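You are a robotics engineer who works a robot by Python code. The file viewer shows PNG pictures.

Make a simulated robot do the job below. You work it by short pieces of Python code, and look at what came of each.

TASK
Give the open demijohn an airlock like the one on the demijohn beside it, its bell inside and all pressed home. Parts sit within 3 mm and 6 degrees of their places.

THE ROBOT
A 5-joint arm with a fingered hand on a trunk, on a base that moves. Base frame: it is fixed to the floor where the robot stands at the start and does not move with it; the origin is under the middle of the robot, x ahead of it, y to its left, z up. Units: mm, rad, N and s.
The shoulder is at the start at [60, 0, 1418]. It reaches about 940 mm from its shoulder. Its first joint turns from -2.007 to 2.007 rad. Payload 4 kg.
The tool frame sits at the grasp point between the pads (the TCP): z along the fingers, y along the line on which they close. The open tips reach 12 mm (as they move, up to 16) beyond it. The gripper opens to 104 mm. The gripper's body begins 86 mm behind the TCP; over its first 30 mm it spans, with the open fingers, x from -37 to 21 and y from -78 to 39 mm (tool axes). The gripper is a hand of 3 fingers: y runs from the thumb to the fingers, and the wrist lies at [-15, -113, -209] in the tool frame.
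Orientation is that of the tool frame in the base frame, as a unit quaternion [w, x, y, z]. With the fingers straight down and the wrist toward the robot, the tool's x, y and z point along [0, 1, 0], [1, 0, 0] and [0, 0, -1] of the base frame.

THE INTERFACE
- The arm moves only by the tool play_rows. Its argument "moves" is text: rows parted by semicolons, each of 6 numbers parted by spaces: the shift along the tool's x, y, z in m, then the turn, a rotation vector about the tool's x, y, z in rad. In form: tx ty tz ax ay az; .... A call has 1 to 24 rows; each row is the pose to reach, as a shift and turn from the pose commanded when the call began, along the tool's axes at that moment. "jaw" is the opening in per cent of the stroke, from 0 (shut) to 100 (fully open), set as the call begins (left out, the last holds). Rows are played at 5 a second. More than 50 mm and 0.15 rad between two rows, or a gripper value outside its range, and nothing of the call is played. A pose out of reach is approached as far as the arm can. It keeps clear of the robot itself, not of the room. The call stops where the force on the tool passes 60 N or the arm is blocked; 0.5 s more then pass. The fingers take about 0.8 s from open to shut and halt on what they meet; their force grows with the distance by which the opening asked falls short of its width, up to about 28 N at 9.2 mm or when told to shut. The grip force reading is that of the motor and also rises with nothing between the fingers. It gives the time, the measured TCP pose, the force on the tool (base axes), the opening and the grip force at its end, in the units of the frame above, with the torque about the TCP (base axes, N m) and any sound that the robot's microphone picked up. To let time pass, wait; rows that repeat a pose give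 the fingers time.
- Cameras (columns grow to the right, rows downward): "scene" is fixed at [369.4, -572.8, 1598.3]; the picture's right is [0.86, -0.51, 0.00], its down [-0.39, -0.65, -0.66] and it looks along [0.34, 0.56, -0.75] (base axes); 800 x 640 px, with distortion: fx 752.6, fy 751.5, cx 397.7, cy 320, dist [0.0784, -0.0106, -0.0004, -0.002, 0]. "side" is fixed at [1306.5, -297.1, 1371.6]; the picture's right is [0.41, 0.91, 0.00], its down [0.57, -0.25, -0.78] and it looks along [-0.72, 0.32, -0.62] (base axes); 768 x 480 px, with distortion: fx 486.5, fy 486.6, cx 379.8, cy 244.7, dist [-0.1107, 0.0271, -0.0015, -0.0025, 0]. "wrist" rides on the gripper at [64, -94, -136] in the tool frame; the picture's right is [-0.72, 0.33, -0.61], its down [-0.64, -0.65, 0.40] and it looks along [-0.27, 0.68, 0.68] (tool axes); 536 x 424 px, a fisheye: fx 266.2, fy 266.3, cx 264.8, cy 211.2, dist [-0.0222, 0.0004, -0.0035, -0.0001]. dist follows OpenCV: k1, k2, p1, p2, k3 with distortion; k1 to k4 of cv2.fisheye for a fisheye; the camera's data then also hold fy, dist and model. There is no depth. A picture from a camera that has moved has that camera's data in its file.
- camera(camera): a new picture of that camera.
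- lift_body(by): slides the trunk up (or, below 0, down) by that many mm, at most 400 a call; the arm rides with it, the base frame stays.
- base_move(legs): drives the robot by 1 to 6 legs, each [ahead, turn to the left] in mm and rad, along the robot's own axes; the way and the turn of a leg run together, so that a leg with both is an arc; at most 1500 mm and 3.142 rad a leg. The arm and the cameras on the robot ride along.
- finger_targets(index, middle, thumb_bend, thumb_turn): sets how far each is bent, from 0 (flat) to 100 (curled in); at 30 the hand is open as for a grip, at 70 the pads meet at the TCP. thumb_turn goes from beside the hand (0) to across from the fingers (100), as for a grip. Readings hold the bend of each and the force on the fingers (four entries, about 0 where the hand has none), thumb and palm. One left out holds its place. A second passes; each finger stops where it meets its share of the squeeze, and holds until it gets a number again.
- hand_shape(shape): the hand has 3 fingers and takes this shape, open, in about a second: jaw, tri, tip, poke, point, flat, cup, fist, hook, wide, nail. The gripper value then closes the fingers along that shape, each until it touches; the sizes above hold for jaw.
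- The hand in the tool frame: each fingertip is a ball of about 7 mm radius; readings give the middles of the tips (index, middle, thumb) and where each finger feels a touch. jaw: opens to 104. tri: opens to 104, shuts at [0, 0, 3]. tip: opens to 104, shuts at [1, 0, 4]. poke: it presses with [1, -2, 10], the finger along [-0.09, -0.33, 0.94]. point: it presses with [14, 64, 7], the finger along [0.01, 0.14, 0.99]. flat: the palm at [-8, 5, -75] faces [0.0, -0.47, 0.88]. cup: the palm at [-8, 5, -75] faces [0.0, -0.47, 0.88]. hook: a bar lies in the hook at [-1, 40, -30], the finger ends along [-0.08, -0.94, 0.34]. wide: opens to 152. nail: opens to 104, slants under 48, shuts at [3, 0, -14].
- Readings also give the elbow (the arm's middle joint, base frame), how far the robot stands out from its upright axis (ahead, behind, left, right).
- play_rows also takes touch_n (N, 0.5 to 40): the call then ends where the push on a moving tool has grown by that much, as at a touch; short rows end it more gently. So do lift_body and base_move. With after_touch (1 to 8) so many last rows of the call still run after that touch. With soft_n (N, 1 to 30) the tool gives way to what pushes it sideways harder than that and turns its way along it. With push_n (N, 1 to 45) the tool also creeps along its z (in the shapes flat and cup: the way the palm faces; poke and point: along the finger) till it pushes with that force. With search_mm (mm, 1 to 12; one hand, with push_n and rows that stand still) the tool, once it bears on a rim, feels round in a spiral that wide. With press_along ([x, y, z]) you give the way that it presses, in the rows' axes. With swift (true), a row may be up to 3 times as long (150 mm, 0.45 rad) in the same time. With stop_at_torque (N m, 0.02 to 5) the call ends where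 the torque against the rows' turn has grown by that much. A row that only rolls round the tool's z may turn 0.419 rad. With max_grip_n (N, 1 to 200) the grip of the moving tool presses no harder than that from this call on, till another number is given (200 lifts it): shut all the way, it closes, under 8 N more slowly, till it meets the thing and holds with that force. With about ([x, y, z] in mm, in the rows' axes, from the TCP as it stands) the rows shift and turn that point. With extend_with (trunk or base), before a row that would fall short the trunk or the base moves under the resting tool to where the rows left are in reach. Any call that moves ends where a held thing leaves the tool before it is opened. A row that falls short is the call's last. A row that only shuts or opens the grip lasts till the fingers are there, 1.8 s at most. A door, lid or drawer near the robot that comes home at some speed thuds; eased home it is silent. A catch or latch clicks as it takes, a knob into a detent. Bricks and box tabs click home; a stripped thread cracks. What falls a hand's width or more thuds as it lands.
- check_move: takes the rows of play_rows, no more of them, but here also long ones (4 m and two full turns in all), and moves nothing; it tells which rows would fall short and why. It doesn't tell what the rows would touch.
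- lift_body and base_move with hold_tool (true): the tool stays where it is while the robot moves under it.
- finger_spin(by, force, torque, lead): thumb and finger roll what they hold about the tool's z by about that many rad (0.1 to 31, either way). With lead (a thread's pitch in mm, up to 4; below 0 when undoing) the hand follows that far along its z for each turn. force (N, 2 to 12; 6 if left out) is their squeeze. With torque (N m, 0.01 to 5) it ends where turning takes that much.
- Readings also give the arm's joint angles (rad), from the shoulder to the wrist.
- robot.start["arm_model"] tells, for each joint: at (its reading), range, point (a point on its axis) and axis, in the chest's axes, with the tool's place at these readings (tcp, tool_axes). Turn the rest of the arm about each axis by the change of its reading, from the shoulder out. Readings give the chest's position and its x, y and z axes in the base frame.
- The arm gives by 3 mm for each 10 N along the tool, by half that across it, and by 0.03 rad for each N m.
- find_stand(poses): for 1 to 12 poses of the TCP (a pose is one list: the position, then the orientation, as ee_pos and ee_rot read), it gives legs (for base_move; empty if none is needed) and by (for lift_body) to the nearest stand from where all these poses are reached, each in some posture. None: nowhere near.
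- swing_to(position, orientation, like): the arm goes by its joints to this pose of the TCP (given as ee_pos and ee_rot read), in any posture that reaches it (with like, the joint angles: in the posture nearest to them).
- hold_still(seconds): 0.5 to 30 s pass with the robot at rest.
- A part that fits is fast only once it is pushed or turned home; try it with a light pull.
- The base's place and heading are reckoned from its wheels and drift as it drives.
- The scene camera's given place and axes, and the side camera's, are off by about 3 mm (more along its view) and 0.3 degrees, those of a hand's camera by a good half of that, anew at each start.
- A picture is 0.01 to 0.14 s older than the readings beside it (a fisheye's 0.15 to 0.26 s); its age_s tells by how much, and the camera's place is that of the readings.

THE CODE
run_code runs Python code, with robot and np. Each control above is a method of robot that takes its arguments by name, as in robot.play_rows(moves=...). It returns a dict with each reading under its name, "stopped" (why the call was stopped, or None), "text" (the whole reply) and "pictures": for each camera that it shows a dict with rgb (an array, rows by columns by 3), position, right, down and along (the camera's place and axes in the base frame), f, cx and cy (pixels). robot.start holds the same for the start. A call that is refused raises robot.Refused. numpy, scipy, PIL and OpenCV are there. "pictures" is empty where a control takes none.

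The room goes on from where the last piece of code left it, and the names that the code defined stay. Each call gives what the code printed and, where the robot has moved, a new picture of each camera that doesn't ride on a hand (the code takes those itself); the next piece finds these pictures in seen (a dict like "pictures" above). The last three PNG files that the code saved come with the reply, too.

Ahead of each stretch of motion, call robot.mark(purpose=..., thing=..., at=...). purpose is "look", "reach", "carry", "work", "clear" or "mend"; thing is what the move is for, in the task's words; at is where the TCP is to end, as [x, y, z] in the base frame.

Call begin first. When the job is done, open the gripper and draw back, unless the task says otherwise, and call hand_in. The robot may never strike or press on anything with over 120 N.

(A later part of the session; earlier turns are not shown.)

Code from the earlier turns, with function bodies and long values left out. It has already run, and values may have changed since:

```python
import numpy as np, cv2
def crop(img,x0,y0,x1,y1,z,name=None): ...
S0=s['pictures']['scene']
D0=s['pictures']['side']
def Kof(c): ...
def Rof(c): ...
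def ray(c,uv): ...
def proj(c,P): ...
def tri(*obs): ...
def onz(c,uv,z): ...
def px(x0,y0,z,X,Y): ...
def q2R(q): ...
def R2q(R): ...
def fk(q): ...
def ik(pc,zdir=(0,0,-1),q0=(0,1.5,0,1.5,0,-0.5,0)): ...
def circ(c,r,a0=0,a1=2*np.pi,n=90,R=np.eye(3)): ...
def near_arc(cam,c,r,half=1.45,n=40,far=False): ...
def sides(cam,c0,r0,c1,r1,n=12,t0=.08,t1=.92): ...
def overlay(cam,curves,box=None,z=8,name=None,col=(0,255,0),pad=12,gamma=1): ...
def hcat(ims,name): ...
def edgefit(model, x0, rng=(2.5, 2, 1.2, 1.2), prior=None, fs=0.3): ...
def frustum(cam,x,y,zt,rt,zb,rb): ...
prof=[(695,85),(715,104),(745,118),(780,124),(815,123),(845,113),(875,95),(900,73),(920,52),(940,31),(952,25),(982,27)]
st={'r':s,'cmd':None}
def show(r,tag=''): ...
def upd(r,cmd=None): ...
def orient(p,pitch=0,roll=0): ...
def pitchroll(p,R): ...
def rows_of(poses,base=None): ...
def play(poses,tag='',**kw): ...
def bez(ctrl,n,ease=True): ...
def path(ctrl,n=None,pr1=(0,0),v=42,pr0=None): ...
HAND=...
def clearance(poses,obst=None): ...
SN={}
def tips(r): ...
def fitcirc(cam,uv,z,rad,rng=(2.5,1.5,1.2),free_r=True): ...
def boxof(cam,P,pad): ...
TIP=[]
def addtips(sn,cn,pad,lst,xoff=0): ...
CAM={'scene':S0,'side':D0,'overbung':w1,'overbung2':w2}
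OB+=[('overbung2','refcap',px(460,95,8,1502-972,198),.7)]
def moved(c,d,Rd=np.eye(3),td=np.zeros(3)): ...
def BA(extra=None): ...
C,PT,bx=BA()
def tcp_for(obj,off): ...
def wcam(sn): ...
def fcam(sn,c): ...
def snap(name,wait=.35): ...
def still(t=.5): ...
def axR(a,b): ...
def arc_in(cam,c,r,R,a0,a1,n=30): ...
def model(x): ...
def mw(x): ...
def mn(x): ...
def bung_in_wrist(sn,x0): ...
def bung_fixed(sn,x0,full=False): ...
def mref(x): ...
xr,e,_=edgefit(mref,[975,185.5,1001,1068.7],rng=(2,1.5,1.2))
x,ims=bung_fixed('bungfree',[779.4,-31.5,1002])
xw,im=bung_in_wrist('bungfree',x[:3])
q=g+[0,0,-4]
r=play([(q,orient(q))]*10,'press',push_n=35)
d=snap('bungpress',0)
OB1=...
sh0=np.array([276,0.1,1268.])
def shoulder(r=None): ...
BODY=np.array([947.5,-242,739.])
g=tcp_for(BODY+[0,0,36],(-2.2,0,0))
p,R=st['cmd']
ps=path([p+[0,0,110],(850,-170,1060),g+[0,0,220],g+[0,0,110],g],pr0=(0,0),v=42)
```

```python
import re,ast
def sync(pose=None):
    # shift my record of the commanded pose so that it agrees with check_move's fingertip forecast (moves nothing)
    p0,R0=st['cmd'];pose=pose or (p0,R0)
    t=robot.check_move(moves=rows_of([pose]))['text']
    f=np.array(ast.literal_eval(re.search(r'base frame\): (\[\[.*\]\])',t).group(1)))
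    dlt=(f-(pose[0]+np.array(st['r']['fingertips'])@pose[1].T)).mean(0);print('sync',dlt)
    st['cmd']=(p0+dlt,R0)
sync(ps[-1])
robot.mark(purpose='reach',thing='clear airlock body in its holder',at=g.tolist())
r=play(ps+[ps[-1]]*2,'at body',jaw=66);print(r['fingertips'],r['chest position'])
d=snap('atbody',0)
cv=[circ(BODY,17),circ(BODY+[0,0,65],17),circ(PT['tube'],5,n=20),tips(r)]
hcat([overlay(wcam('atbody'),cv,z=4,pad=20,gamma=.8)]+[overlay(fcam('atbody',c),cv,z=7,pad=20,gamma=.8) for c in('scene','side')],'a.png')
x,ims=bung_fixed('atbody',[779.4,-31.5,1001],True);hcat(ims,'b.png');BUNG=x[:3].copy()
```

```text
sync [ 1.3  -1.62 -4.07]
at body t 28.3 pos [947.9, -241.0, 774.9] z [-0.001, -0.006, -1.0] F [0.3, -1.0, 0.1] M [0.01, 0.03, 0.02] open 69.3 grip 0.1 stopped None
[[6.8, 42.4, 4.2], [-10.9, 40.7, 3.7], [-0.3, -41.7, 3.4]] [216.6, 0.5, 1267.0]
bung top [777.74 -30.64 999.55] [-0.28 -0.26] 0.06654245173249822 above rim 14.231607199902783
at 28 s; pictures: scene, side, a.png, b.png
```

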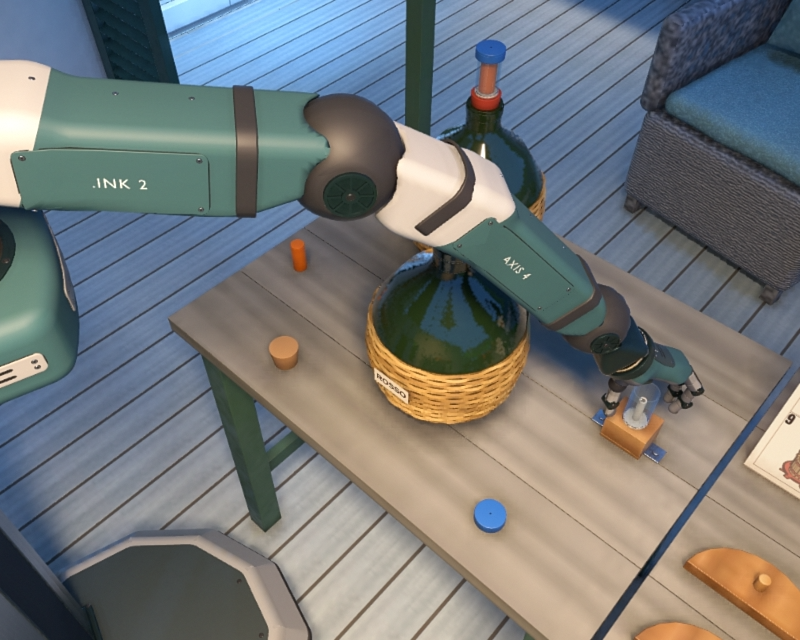

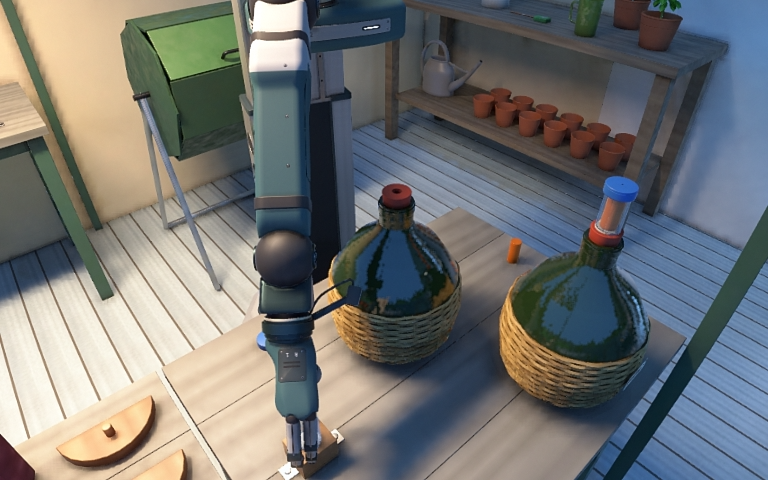

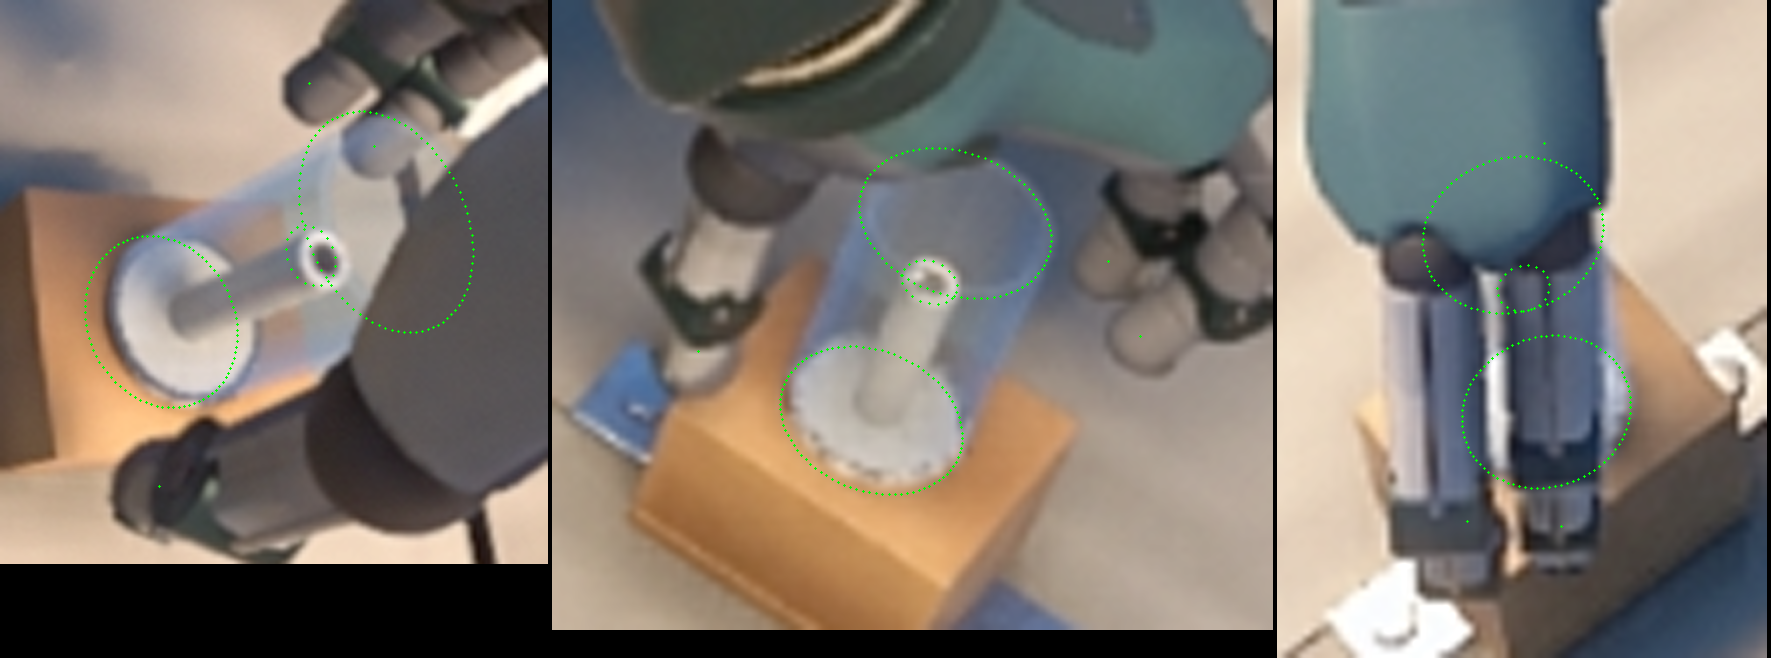

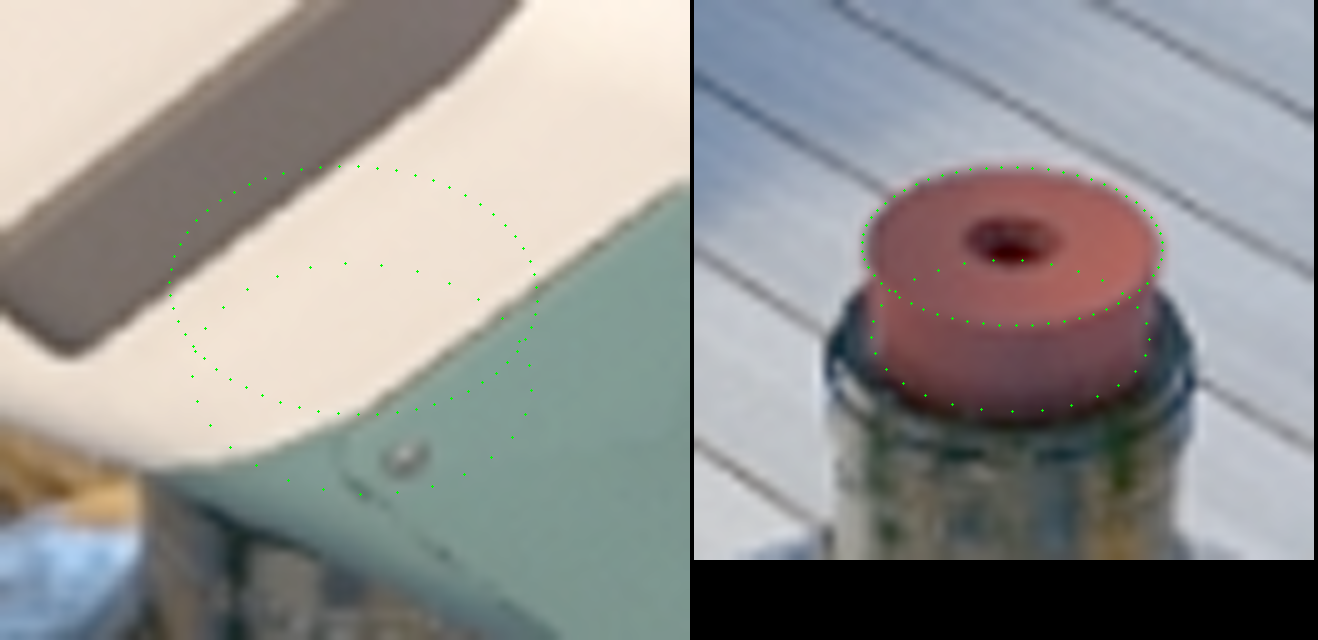

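```python
cw=wcam('atbody');b=boxof(cw,np.vstack(cv),20)
u,x,e=fitcirc(cw,px(b[0],b[1],4,323,258),784.9,5.0,rng=(1.2,1.0));print(u,x,e)
OB.append(('atbody','tube',u,.3));CAM['atbody']=SN['atbody']['wrist']
u2,x2,e=fitcirc(cw,px(b[0],b[1],4,184,322),741.5,15,rng=(1.5,1.0));print(u2,x2,e)
im=overlay(cw,[circ((x[0],x[1],784.9),x[2],n=30),circ((x2[0],x2[1],741.5),x2[2])],z=8,pad=20,name='a.png')
t=tips(SN['atbody']['r']);b=boxof(fcam('atbody','scene'),np.vstack(cv),20)
for i,(X,Y) in [(0,(1111,263)),(1,(1143,340)),(2,(698,355))]: TIP.append(('scene','atbody',t[i],px(b[0],b[1],7,X-552,Y),.7))
r=SN['atbody']['r'];print('tube in tool',q2R(r['ee_rot']).T@(np.r_[x[:2],784.9]-r['ee_pos']),q2R(r['ee_rot']).T@(np.r_[x2[:2],741.5]-r['ee_pos']))
```

```text
[266.88 258.6 ] [ 947.62 -244.82    4.99] 0.15609730987927117
[232.65 272.54] [ 948.97 -245.8    15.22] 0.1459863082959312
tube in tool [-3.72  1.09 -9.98] [-3.93  2.66 33.43]
at 28 s; pictures: a.png
```

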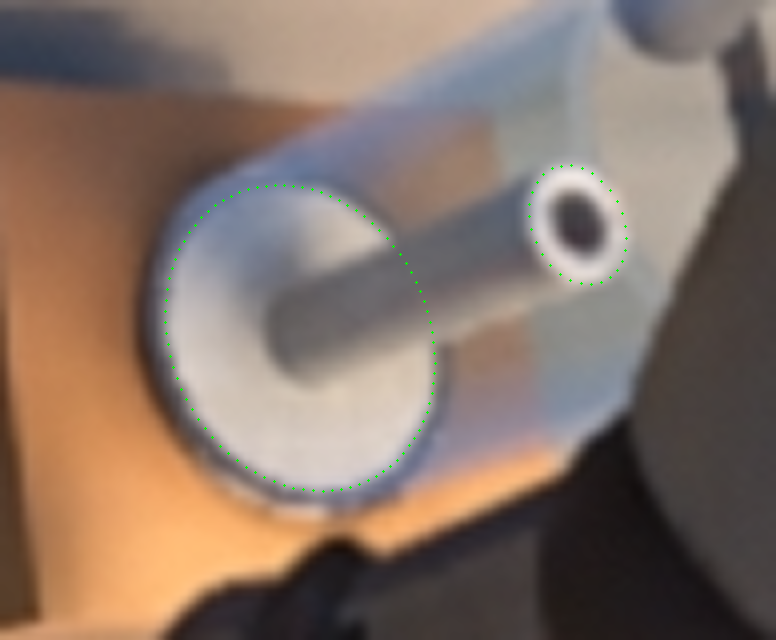

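```python
p,R=st['cmd'];p=p+R@[-.8,.8,0]
r=play([(p,orient(p))]*9,'grip',jaw=0,max_grip_n=20);print(r['text'])
d=snap('gripbody',0)
cv=[circ(BODY,17),circ(BODY+[0,0,65],17),circ(PT['tube'],5,n=20),tips(r)]
hcat([overlay(wcam('gripbody'),cv,z=4,pad=20,gamma=.8)]+[overlay(fcam('gripbody',c),cv,z=7,pad=20,gamma=.8) for c in('scene',)],'h.png')
```

```text
grip t 30.6 pos [947.7, -240.9, 773.5] z [-0.001, -0.003, -1.0] F [0.8, 0.7, 0.4] M [0.01, 0.0, 0.02] open 25.5 grip 19.9 stopped None
time: 30.6
ee_pos: [947.7, -240.9, 773.5]
ee_rot: [0.001, 0.823, 0.568, -0.001]
ft_force: [0.8, 0.7, 0.4]
mean force: [0.16, 0.0, 0.13]
moment: [0.01, 0.0, 0.02]
opening: 25.5
finger_force: 19.9
shape: jaw
bend: [62.0, 62.0, 59.0, 100.0]
finger forces: [11.1, 5.7, 0.0, 0.0, 16.8, 0.0]
fingertips: [[5.6, 17.8, 3.6], [-10.7, 18.2, 3.6], [-0.1, -22.0, 3.6]]
touch: [[4.3, 14.6, 4.7], [-8.0, 13.8, 4.0], [-1.5, -18.3, 3.7]]
joint angles: [0.372, 1.585, 0.0, 0.84, 0.0, 0.07, -0.005]
elbow: [592.2, -118.2, 1223.8]
joints allow a turn about the tool's z of: [0.0, 0.0]
trunk travel left (down, up): [-781.0, 209.0]
robot x, y, heading: [216.7, 1.2, 0.007]
stands out: [783.0, 286.0, 326.0, 326.0]
chest position: [216.7, 0.4, 1266.9]
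chest axes: [[1.0, 0.005, -0.0001], [-0.005, 1.0, 0.0], [0.0001, 0.0, 1.0]]
at 31 s; pictures: scene, side, h.png
```

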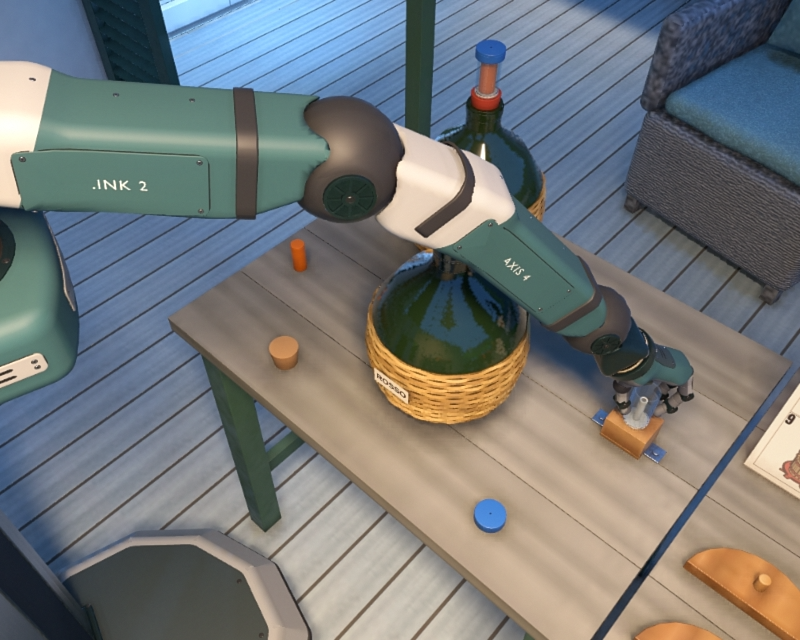

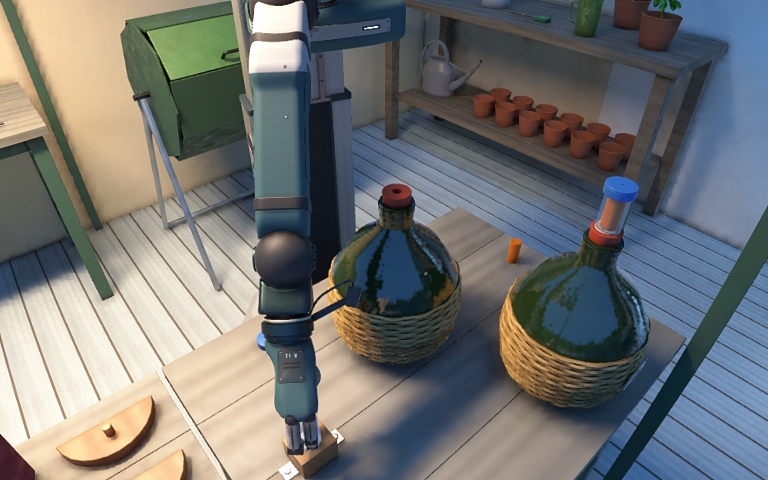

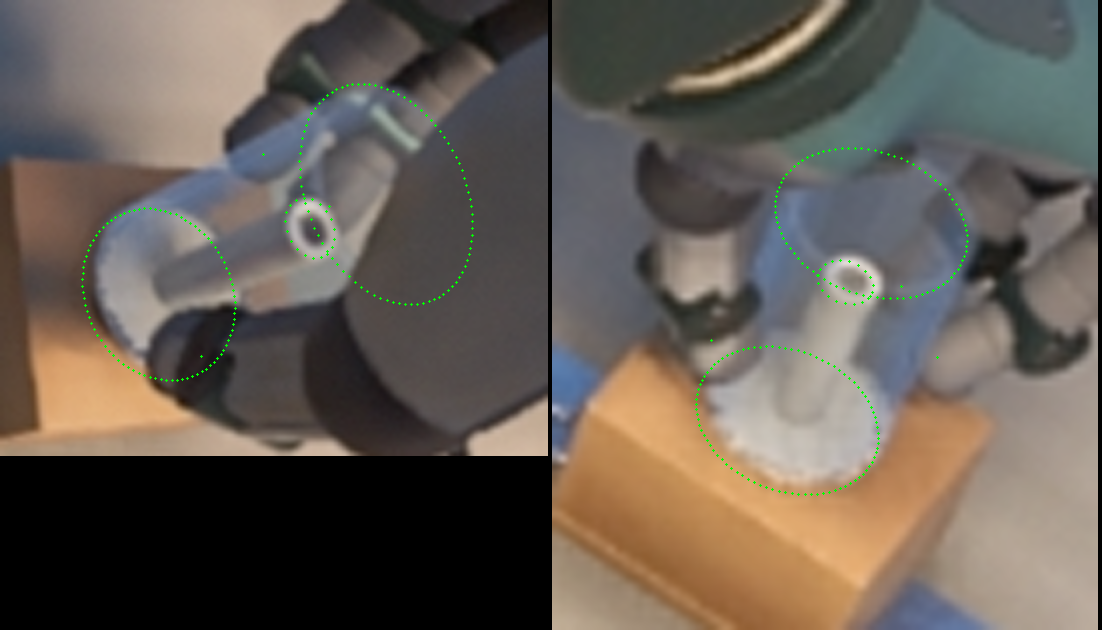

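```python
BUNG=np.array([779.3,-31.3,1000.8])
g=tcp_for(BUNG,(-3,-0.5,0));g[2]=1083
p,R=st['cmd']
ps=[(p+[0,0,dz],R) for dz in(6,16,30,48,70)]
P,u,L=bez([p+[0,0,70],p+[0,0,260],(890,-190,1140),g+[10,-10,70],g],14,ease=False)
uu=np.cumsum([26,32,36,38,38,38,38,38,36,33,28,22,15,8.]);uu/=uu[-1]
Pd,ud,L=bez([p+[0,0,70],p+[0,0,260],(890,-190,1140),g+[10,-10,70],g],300,ease=False)
ps+=[(k,orient(k)) for k in np.c_[[np.interp(uu,ud,Pd[:,i]) for i in range(3)]].T]
HAND0=list(HAND);HAND=HAND0+[((0,0,35),18),((0,0,68),7)]
print(L,clearance(ps[:-3],OB1),clearance(ps,OB1));print(np.array([q for q,_ in ps]))
chk=robot.check_move(moves=rows_of(ps))['text'];print(chk)
assert chk.startswith('every row') and clearance(ps[:-3],OB1)[0]>15
robot.mark(purpose='carry',thing='airlock body, its stem into the bung',at=[g[0],g[1],1036])
r=play(ps+[ps[-1]]*2,'over bung');print(r['fingertips'],r.get('touch'),r['finger forces'])
d=snap('bodyhover',0)
gm=lambda a,g=.7:(255*(a/255.)**g).astype(np.uint8)
hcat([crop(gm(d['scene']['rgb']),420,130,500,260,8),crop(gm(d['side']['rgb']),365,115,435,220,10),crop(gm(d['wrist']['rgb']),160,200,310,340,5)],'a.png')
```

```text
469.1234784882584 (41.1, 15, (0, 0, 68)) (7.0, 18, (0, 0, 68))
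[[ 948.75 -240.98  781.  ]
 [ 948.75 -240.98  791.  ]
 [ 948.75 -240.98  805.  ]
 [ 948.75 -240.98  823.  ]
 [ 948.75 -240.98  845.  ]
 [ 948.22 -240.51  873.62]
 [ 946.   -238.42  908.72]
 [ 941.06 -233.52  947.73]
 [ 932.58 -224.62  987.69]
 [ 920.32 -211.   1025.26]
 [ 904.15 -192.09 1058.82]
 [ 884.43 -167.92 1086.6 ]
 [ 862.01 -139.27 1107.11]
 [ 839.23 -109.08 1118.74]
 [ 817.83  -79.95 1121.54]
 [ 800.13  -55.42 1116.13]
 [ 787.82  -38.38 1104.39]
 [ 781.85  -30.44 1091.35]
 [ 780.06  -28.35 1083.  ]]
every row is in reach
fingertips at the last pose, as now bent (base frame): [[798.0, -23.0, 1078.0], [796.0, -40.0, 1078.0], [757.0, -26.0, 1079.0]]
over bung t 34.9 pos [779.8, -27.9, 1083.9] z [-0.003, 0.0, -1.0] F [-0.2, 0.6, -0.6] M [0.0, -0.03, 0.02] open 23.2 grip 20.0 stopped None
[[5.2, 17.0, 4.2], [-11.1, 16.1, 4.4], [1.2, -23.2, 3.0]] [[5.2, 14.0, 4.3], [-8.2, 14.8, 4.3], [0.2, -17.3, 2.4]] [13.5, 7.9, 0.0, 0.0, 19.9, 0.0]
at 35 s; pictures: scene, side
```

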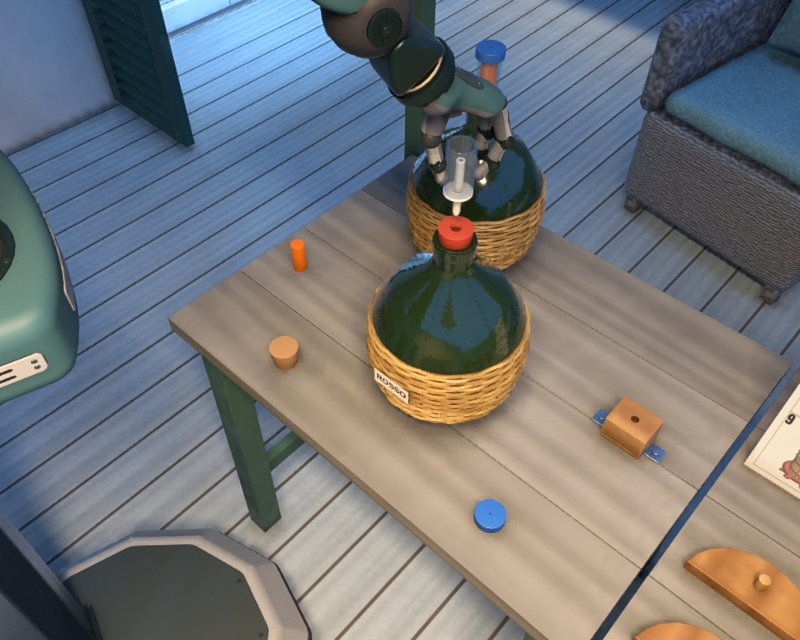

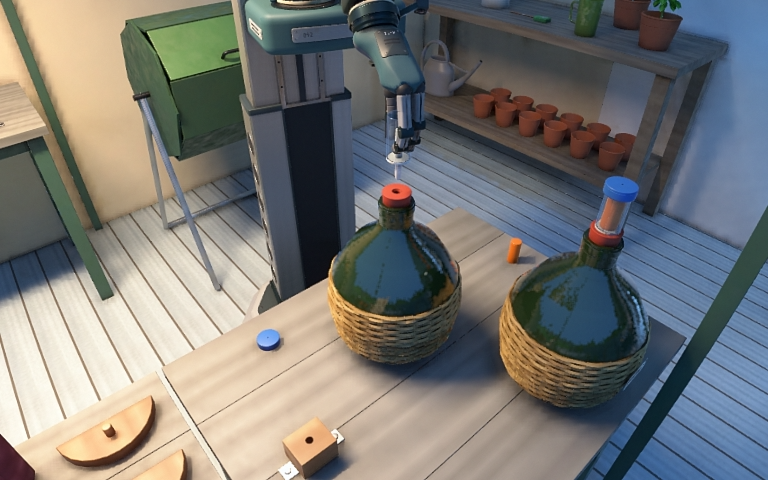

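```python
hcat([crop(gm(d['scene']['rgb'],.9),430,130,490,255,9),crop(gm(d['side']['rgb']),375,110,425,215,11),crop(gm(d['wrist']['rgb']),170,215,300,335,6)],'i.png')
```

```text
at 35 s; pictures: i.png
```

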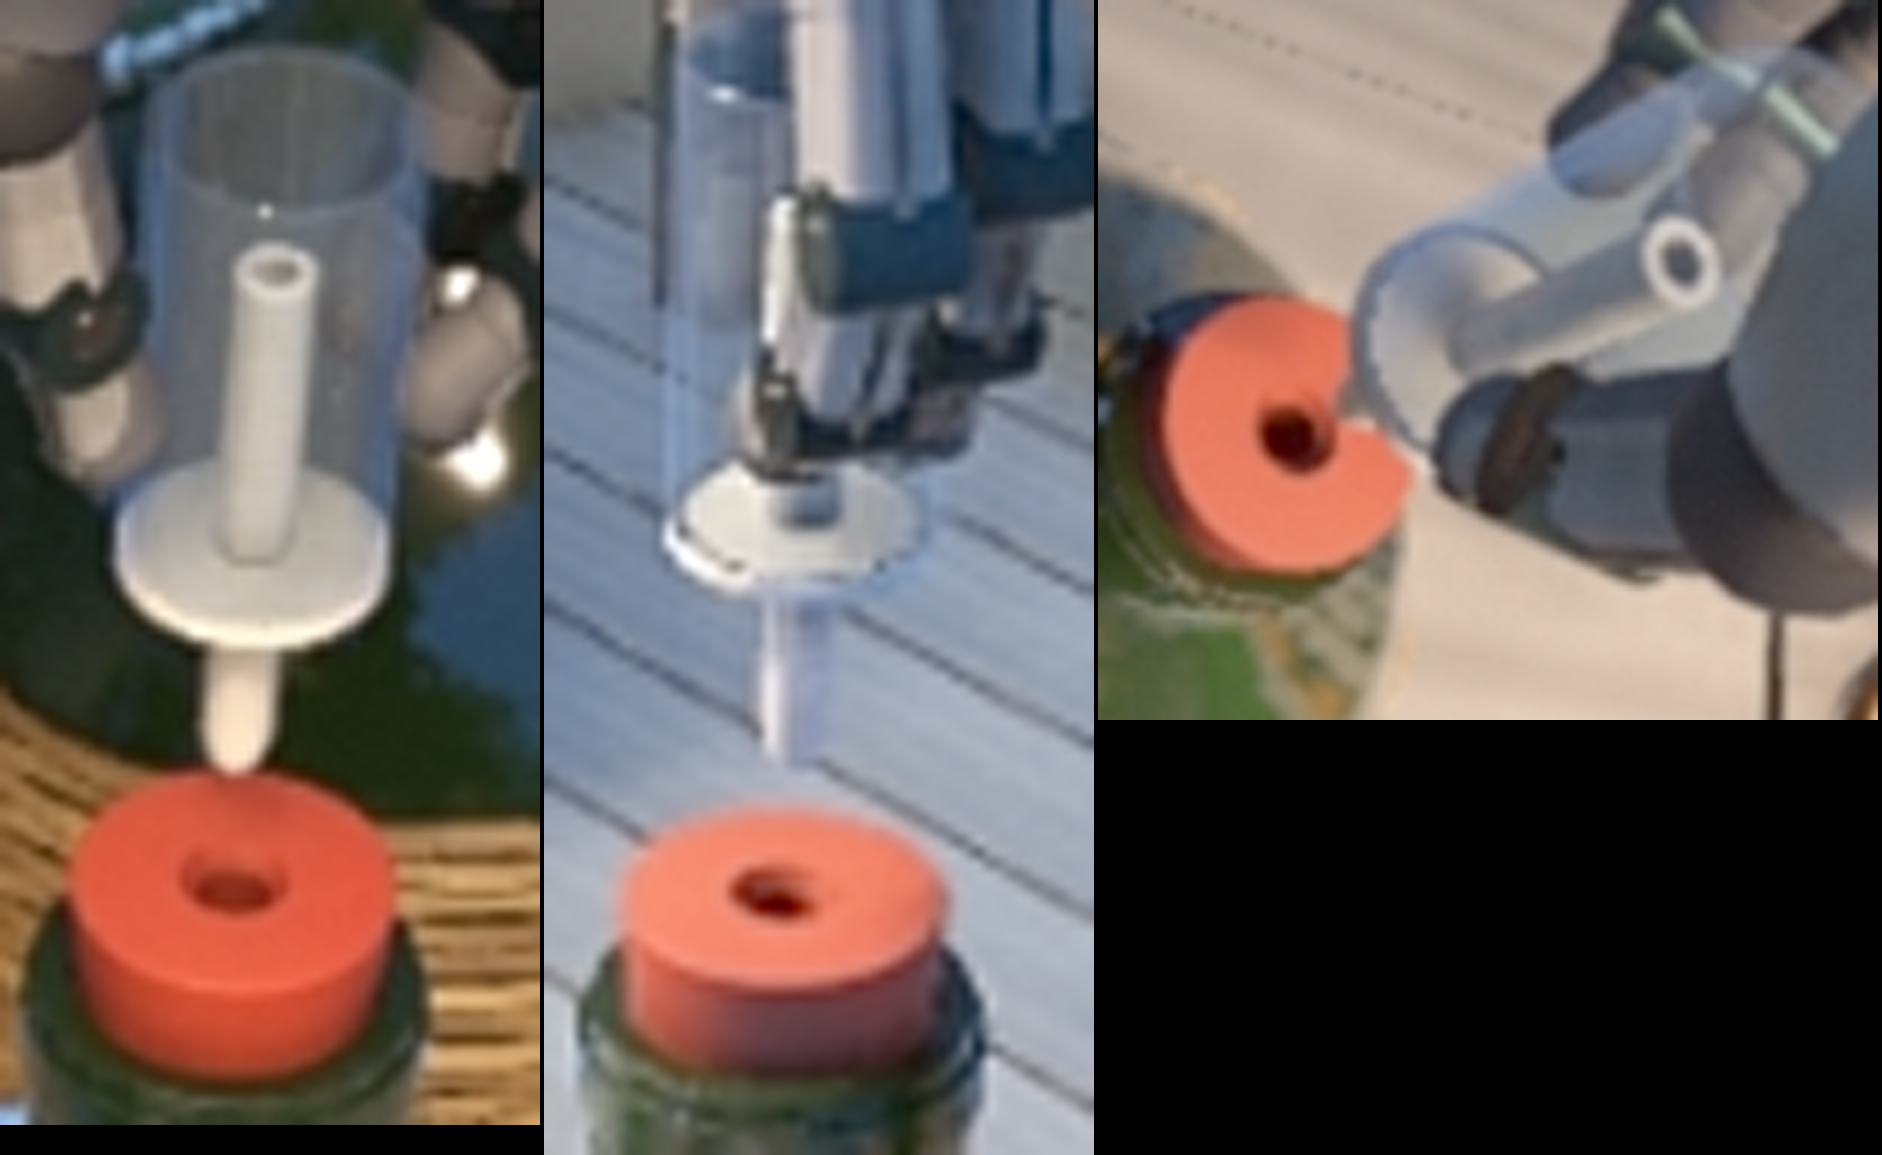

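```python
x,ims=bung_fixed('bodyhover',BUNG,True);BUNG=x[:3].copy()
cs,cd=fcam('bodyhover','scene'),fcam('bodyhover','side')
print('tip',tri((cs,px(430,130,9,238,752)),(cd,px(375,110,11,795-544,750))),'floor',tri((cs,px(430,130,9,254,545)),(cd,px(375,110,11,803-544,515))))
def mbody(x,cs,cd):
    R=axR(x[3],x[4]);b=x[:3];a=R[:,2];rs=x[5]
    o=[(cs,arc_in(cs,b,17,R,-1.5,1.5)),(cd,arc_in(cd,b,17,R,-1.5,0.6)),(cs,circ(b+x[6]*a,5,n=30,R=R))]
    o+=[(cs,k) for k in sides(cs,b-28*a,rs,b-19*a,rs,n=10)]+[(cd,k) for k in sides(cd,b-28*a,rs,b-12*a,rs,n=12)]
    o+=[(cs,k) for k in sides(cs,b+18*a,5,b+44*a,5,n=12)]
    o+=[(cd,sides(cd,b+8*a,17,b+60*a,17,n=25)[1])]
    return o
b0=tri((cs,px(430,130,9,254,545)),(cd,px(375,110,11,803-544,515)))[0]-[0,0,2.5]
xb,e,_=edgefit(lambda x:mbody(x,cs,cd),list(b0)+[0,0,4.8,46],rng=(1.5,1.2,1.0));print(xb[:3],np.degrees(xb[3:5]),xb[5:],e)
a=axR(*xb[3:5])[:,2];print('stem tip',xb[:3]-31*a,'bung',BUNG)
hcat([overlay(cam,[k for c,k in mbody(xb,cs,cd) if c is cam]+[circ(BUNG,21.7),circ(BUNG,6,n=20),circ(xb[:3]-31*a,3.8,n=15),circ(xb[:3]+65*a,17,n=40)],z=10,pad=6,gamma=.8) for cam in(cs,cd)],'j.png')
```

```text
bung top [ 779.48  -31.51 1000.83] [-0.36 -0.61] 0.10924593242364361 above rim 15.509880996776587
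tip (array([ 779.31,  -30.36, 1022.25]), [0.06, 0.06]) floor (array([ 779.37,  -30.12, 1055.94]), [0.16, 0.16])
[ 779.17  -30.28 1053.35] [0.54 0.37] [ 4.38 44.19] 0.0985335234969034
stem tip [ 778.87  -30.48 1022.36] bung [ 779.48  -31.51 1000.83]
at 35 s; pictures: j.png
```

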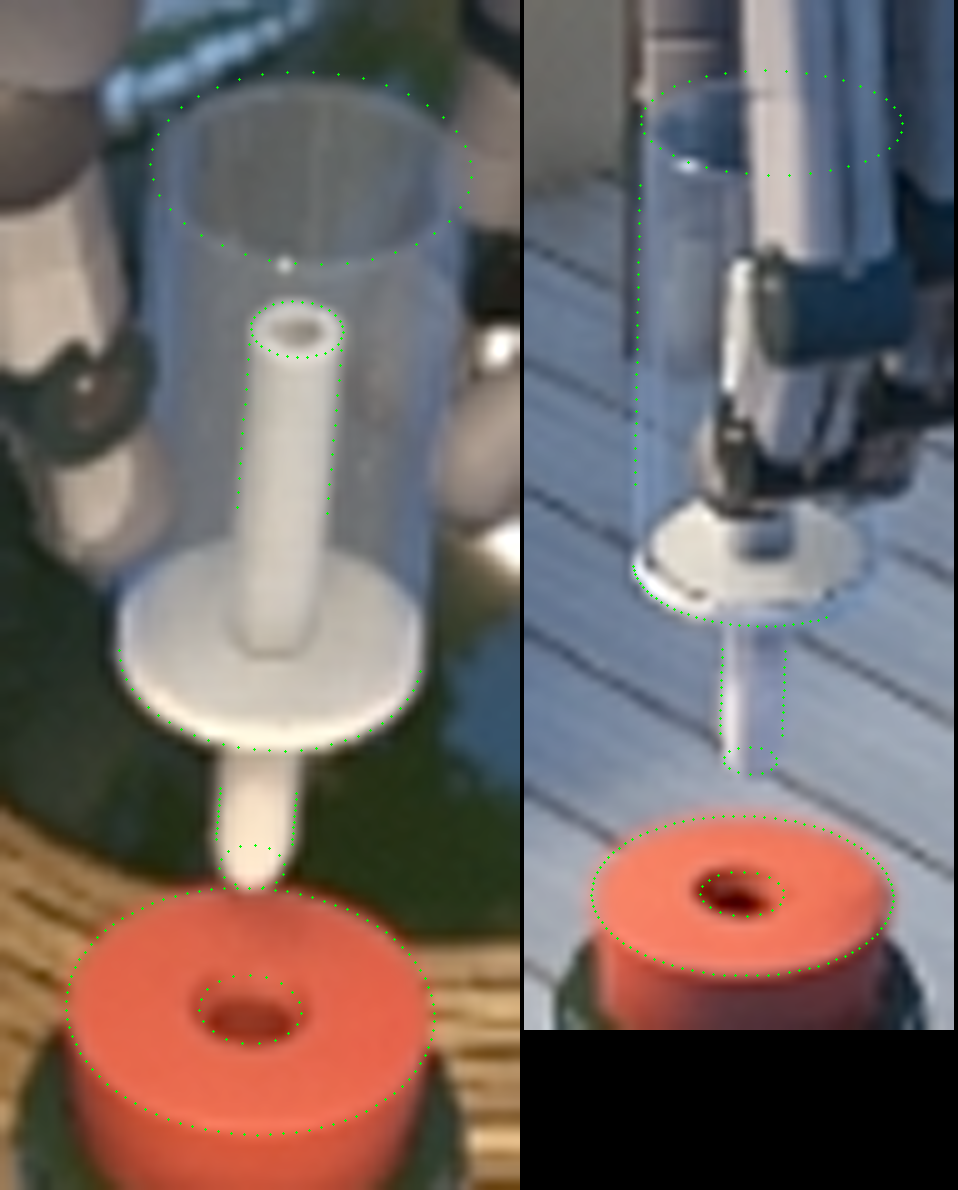

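```python
p,R=st['cmd'];q=p+[.45,-1.1,0]
ps=[(q+[0,0,-dz],orient(q)) for dz in (5,10,15,19,23,27,31,35,39,43,46,49,51,53,55)]
r=play(ps,'insert',touch_n=6);print(r['text'])
d=snap('bodyin',0)
hcat([crop(gm(d['scene']['rgb'],.9),425,160,495,265,9),crop(gm(d['side']['rgb']),370,135,425,220,11),crop(gm(d['wrist']['rgb']),170,215,300,335,6)],'k.png')
```

```text
insert t 38.6 pos [780.0, -30.2, 1032.7] z [0.001, -0.001, -1.0] F [-0.7, -0.4, 1.7] M [0.0, -0.01, 0.01] open 23.8 grip 20.3 stopped stopped in row 15: the force on the tool changed by as much as was asked; the commanded pose now lies on the row's line, as far along as the tool got
time: 38.6
ee_pos: [780.0, -30.2, 1032.7]
ee_rot: [0.001, 0.738, 0.675, 0.0]
ft_force: [-0.7, -0.4, 1.7]
moment: [0.0, -0.01, 0.01]
opening: 23.8
finger_force: 20.3
shape: jaw
bend: [63.0, 62.0, 58.0, 100.0]
finger forces: [13.1, 8.1, 0.0, 0.0, 19.9, 0.0]
fingertips: [[5.2, 17.0, 4.2], [-11.1, 16.1, 4.4], [-0.1, -22.9, 2.9]]
touch: [[4.9, 14.7, 3.8], [-8.0, 14.1, 4.5], [-1.2, -17.8, 2.8]]
joint angles: [0.094, 0.522, 0.0, 2.164, 0.0, -0.19, -0.002]
elbow: [475.5, -16.3, 1544.4]
joints allow a turn about the tool's z of: [0.0, 0.0]
trunk travel left (down, up): [-781.0, 209.0]
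robot x, y, heading: [216.7, 1.2, 0.007]
stands out: [620.0, 286.0, 326.0, 326.0]
chest position: [216.5, 0.4, 1266.9]
chest axes: [[1.0, 0.005, 0.0001], [-0.005, 1.0, 0.0], [-0.0001, 0.0, 1.0]]
heard: snap
stopped in row 15: the force on the tool changed by as much as was asked; the commanded pose now lies on the row's line, as far along as the tool got
at 39 s; pictures: scene, side
```

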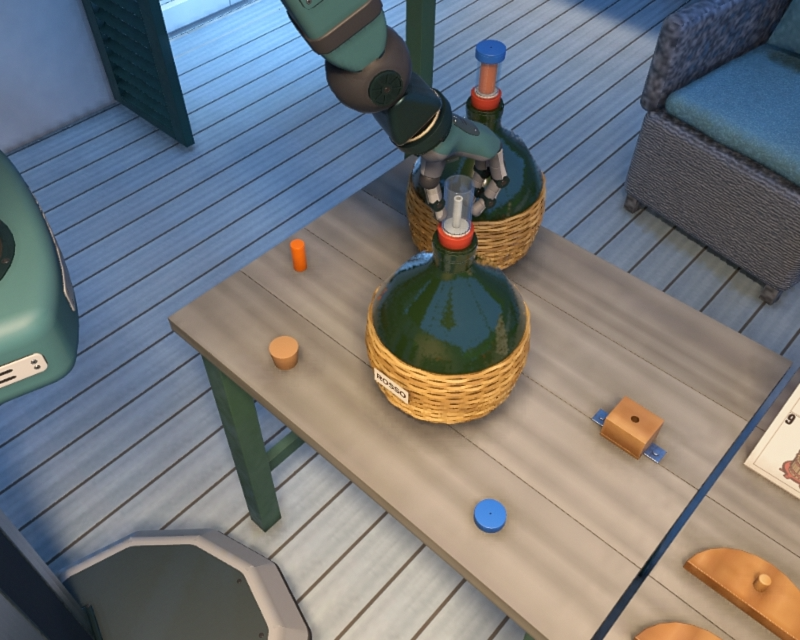

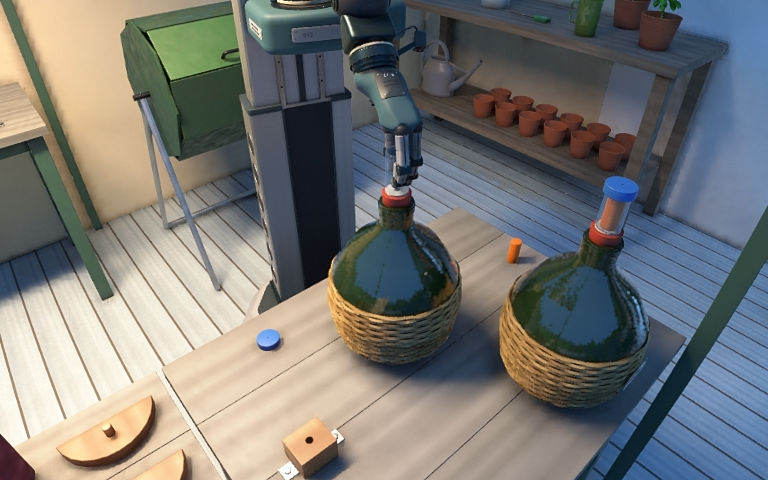

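```python
st['cmd']=(np.r_[q[:2],1031.5],orient(q));sync()
p,R=st['cmd']
robot.mark(purpose='work',thing='press the airlock body home and try it with a light pull',at=p.tolist())
r=play([(p+[0,0,-2.5],R),(p+[0,0,-5],R),(p+[0,0,-5],R),(p+[0,0,-5],R)],'press');print(r.get('mean force'),r.get('heard'))
r=play([(p+[0,0,-1],R),(p+[0,0,2.2],R),(p+[0,0,2.2],R),(p+[0,0,2.2],R)],'pull');print(r.get('mean force'),r.get('heard'))
d=snap('bodypull',0)
cs,cd=fcam('bodypull','scene'),fcam('bodypull','side')
def mseat(x,cs,cd):
    R=axR(x[3],x[4]);b=x[:3];a=R[:,2]
    o=[(cs,arc_in(cs,b,17,R,-1.5,1.5)),(cd,arc_in(cd,b,17,R,-1.5,0.6)),(cs,circ(b+44.2*a,5,n=30,R=R))]
    o+=[(cs,k) for k in sides(cs,b+18*a,5,b+44*a,5,n=12)]
    o+=[(cd,sides(cd,b+20*a,17,b+60*a,17,n=25)[1])]
    return o
xs,e,_=edgefit(lambda x:mseat(x,cs,cd),list(BUNG+[0,0,.5])+[0,0],rng=(1.5,1.2,1.0));print(xs[:3],np.degrees(xs[3:5]),e,BUNG)
hcat([overlay(cam,[k for c,k in mseat(xs,cs,cd) if c is cam]+[circ(BUNG,21.7,n=40)],z=10,pad=14,gamma=.8) for cam in(cs,cd)],'l.png');print('saved')
```

```text
sync [-0.38  0.41 -1.33]
press t 39.5 pos [779.2, -28.5, 1030.9] z [0.004, -0.002, -1.0] F [0.9, -2.2, 12.3] M [-0.01, -0.03, 0.02] open 25.3 grip 19.9 stopped None
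[-0.28, -1.17, 10.63] None
pull t 40.4 pos [779.3, -29.8, 1030.3] z [0.0, 0.0, -1.0] F [2.4, -2.6, -2.7] M [0.01, -0.03, 0.03] open 24.8 grip 19.4 stopped None
[2.02, -2.92, -2.08] None
[ 779.49  -31.89 1002.17] [-0.45  0.09] 0.11062343206677508 [ 779.48  -31.51 1000.83]
saved
at 40 s; pictures: scene, side, l.png
```

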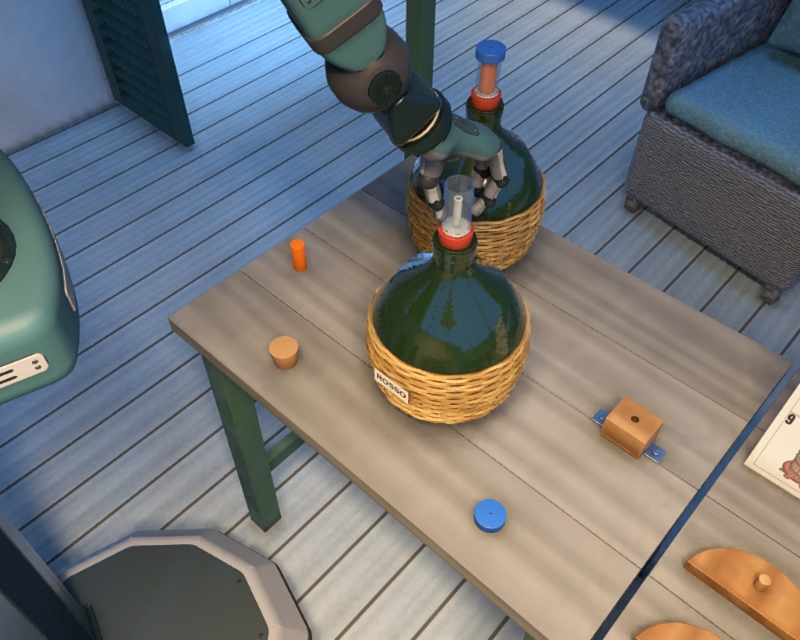

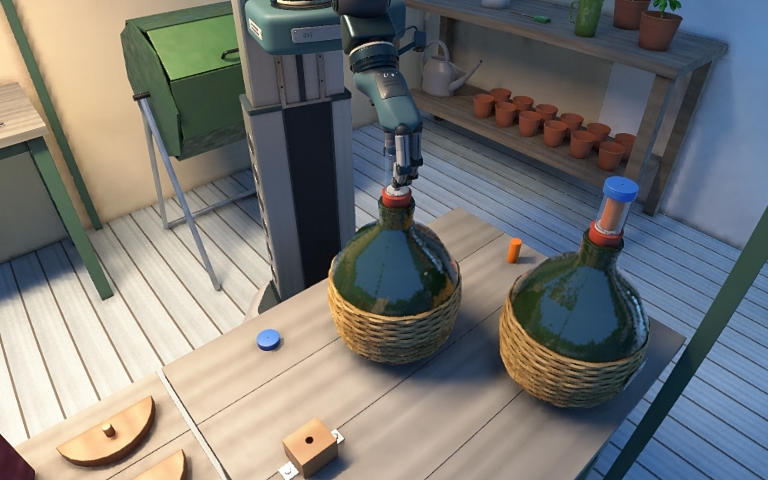

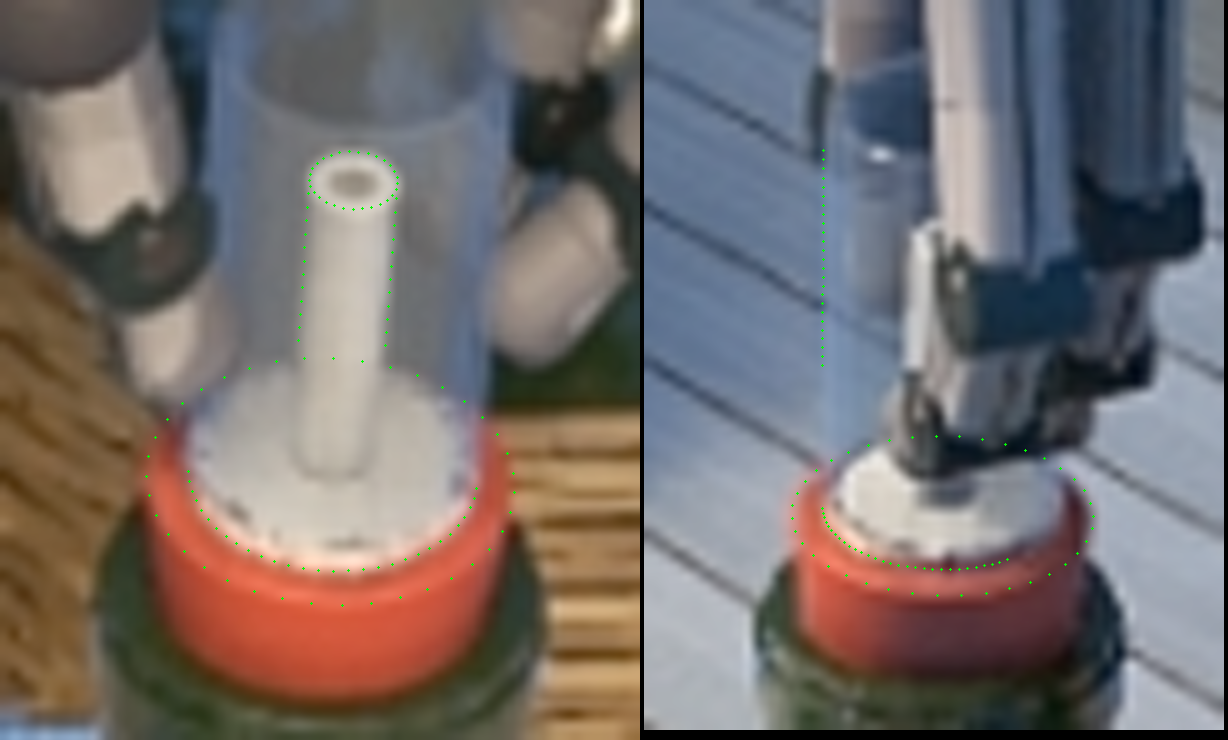

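```python
c1,c2=fcam('bodypull','scene'),fcam('bodypull','side');c1['rgb']=S0['rgb'];c2['rgb']=D0['rgb']
for nm,(ca,cb),xy in(('ref',(c1,c2),xr[:2]),('mine',(cs,cd),BUNG[:2])):
    for cam in(ca,cb):
        x,e,_=edgefit(lambda x:[(cam,arc_in(cam,(xy[0],xy[1],x[0]),17,np.eye(3),-1.2,0.3))],[1001.5],rng=(1.2,1.0));print(nm,x,e)
BELL=np.array([700.6,291.6,751.3])
g=tcp_for(BELL,(-2.3,0,-3.5));print(g)
OB2=[(OB1[0][0],OB1[0][1]+[(1003,17),(1066,17)]),OB1[1]]
HAND=HAND0[:-1]
p,R=st['cmd']
ps=[(p+[0,0,dz],R) for dz in(8,24,44)]
ctrl=[p+[0,0,44],p+[0,0,110],(750,130,1140),g+[0,0,290],g+[0,0,120],g+[0,0,0]]
def spaced(ctrl,steps):
    Pd,ud,L=bez(ctrl,400,ease=False);uu=np.cumsum(np.array(steps,float));print('scale',L/uu[-1]);uu/=uu[-1]
    return [(k,orient(k)) for k in np.c_[[np.interp(uu,ud,Pd[:,i]) for i in range(3)]].T]
ps+=spaced(ctrl,[24,30,38,42,44,44,44,44,44,42,40,36,32,26,20,14,7])
print(clearance(ps[3:],OB2));print(np.array([q for q,_ in ps]))
print(robot.check_move(moves=rows_of(ps))['text'])
```

```text
ref [1002.13] 0.091443817058837
ref [1002.21] 0.10710797219856676
mine [1001.81] 0.09868241459568775
mine [1002.18] 0.09402896597889956
[699.35 293.53 747.8 ]
scale 1.0294012893431186
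(39.2, 0, (0, 60, 0))
[[ 780.12  -29.04 1040.37]
 [ 780.12  -29.04 1056.37]
 [ 780.12  -29.04 1076.37]
 [ 778.24  -19.57 1098.31]
 [ 772.51    7.54 1111.07]
 [ 763.99   45.54 1112.55]
 [ 754.28   86.75 1104.12]
 [ 744.24  127.63 1087.54]
 [ 734.63  165.39 1064.54]
 [ 725.74  199.26 1035.88]
 [ 717.86  228.47 1002.23]
 [ 711.25  252.32  964.35]
 [ 706.32  269.72  925.12]
 [ 702.93  281.45  885.82]
 [ 700.93  288.25  849.46]
 [ 699.9   291.71  816.73]
 [ 699.49  293.07  790.  ]
 [ 699.37  293.46  769.42]
 [ 699.35  293.53  755.01]
 [ 699.35  293.53  747.8 ]]
every row is in reach
fingertips at the last pose, as now bent (base frame): [[710.0, 307.0, 743.0], [719.0, 292.0, 743.0], [680.0, 280.0, 744.0]]
at 40 s; pictures: scene, side
```

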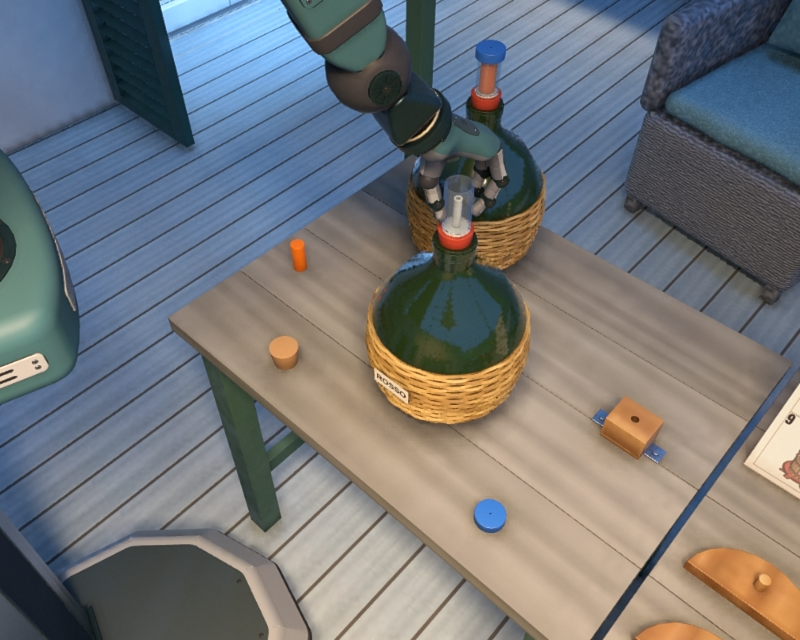

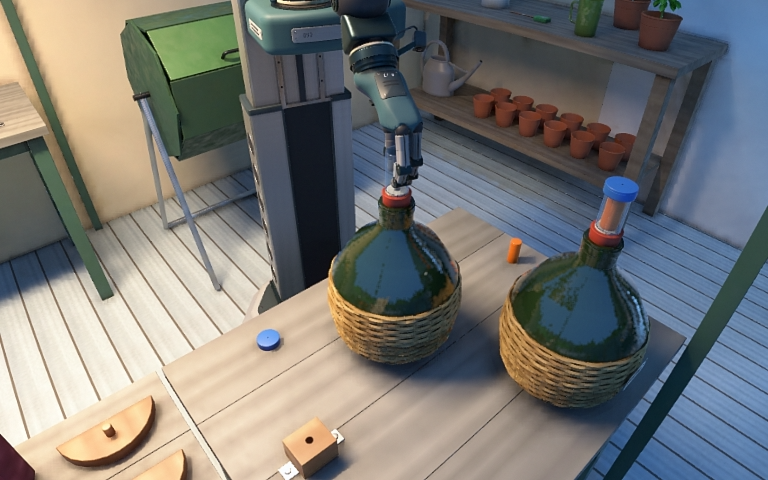

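```python
robot.mark(purpose='clear',thing='airlock body',at=(p+[0,0,44]).tolist())
r=play([(p,R)],'release',jaw=52);print(r['fingertips'],r['finger forces'])
assert r['opening']>48
robot.mark(purpose='reach',thing='orange bell',at=g.tolist())
r=play(ps+[ps[-1]]*2,'at bell');print(r['fingertips'])
d=snap('atbell',0)
cv=[circ(BELL,11.5,n=40),tips(r)]
hcat([overlay(wcam('atbell'),cv,z=4,pad=40,gamma=.7)]+[overlay(fcam('atbell',c),cv,z=7,pad=25,gamma=.7) for c in('scene','side')],'m.png')
u,x,e=fitcirc(wcam('atbell'),proj(wcam('atbell'),BELL),BELL[2],11.5,rng=(3,2,1.2));print(u,x,e,q2R(r['ee_rot']).T@(np.r_[x[:2],BELL[2]]-r['ee_pos']))
```

```text
release t 42.0 pos [779.1, -29.4, 1030.5] z [-0.003, 0.0, -1.0] F [0.1, 0.3, 0.8] M [-0.02, 0.01, 0.03] open 53.0 grip 0.2 stopped None
[[6.3, 34.0, 3.9], [-11.2, 35.1, 4.0], [0.4, -34.2, 2.7]] [0.0, 0.0, 0.0, 0.1, 0.1, 0.0]
at bell t 46.5 pos [700.1, 291.9, 745.1] z [0.0, 0.0, -1.0] F [-0.6, -0.8, 0.7] M [-0.02, 0.03, -0.01] open 53.1 grip 0.0 stopped None
[[6.3, 34.0, 3.9], [-11.0, 34.3, 4.0], [0.4, -34.2, 2.7]]
[263.09 260.62] [700.79 291.24  11.15] 0.09494177629389276 [-0.93  0.23 -6.2 ]
at 47 s; pictures: scene, side, m.png
```

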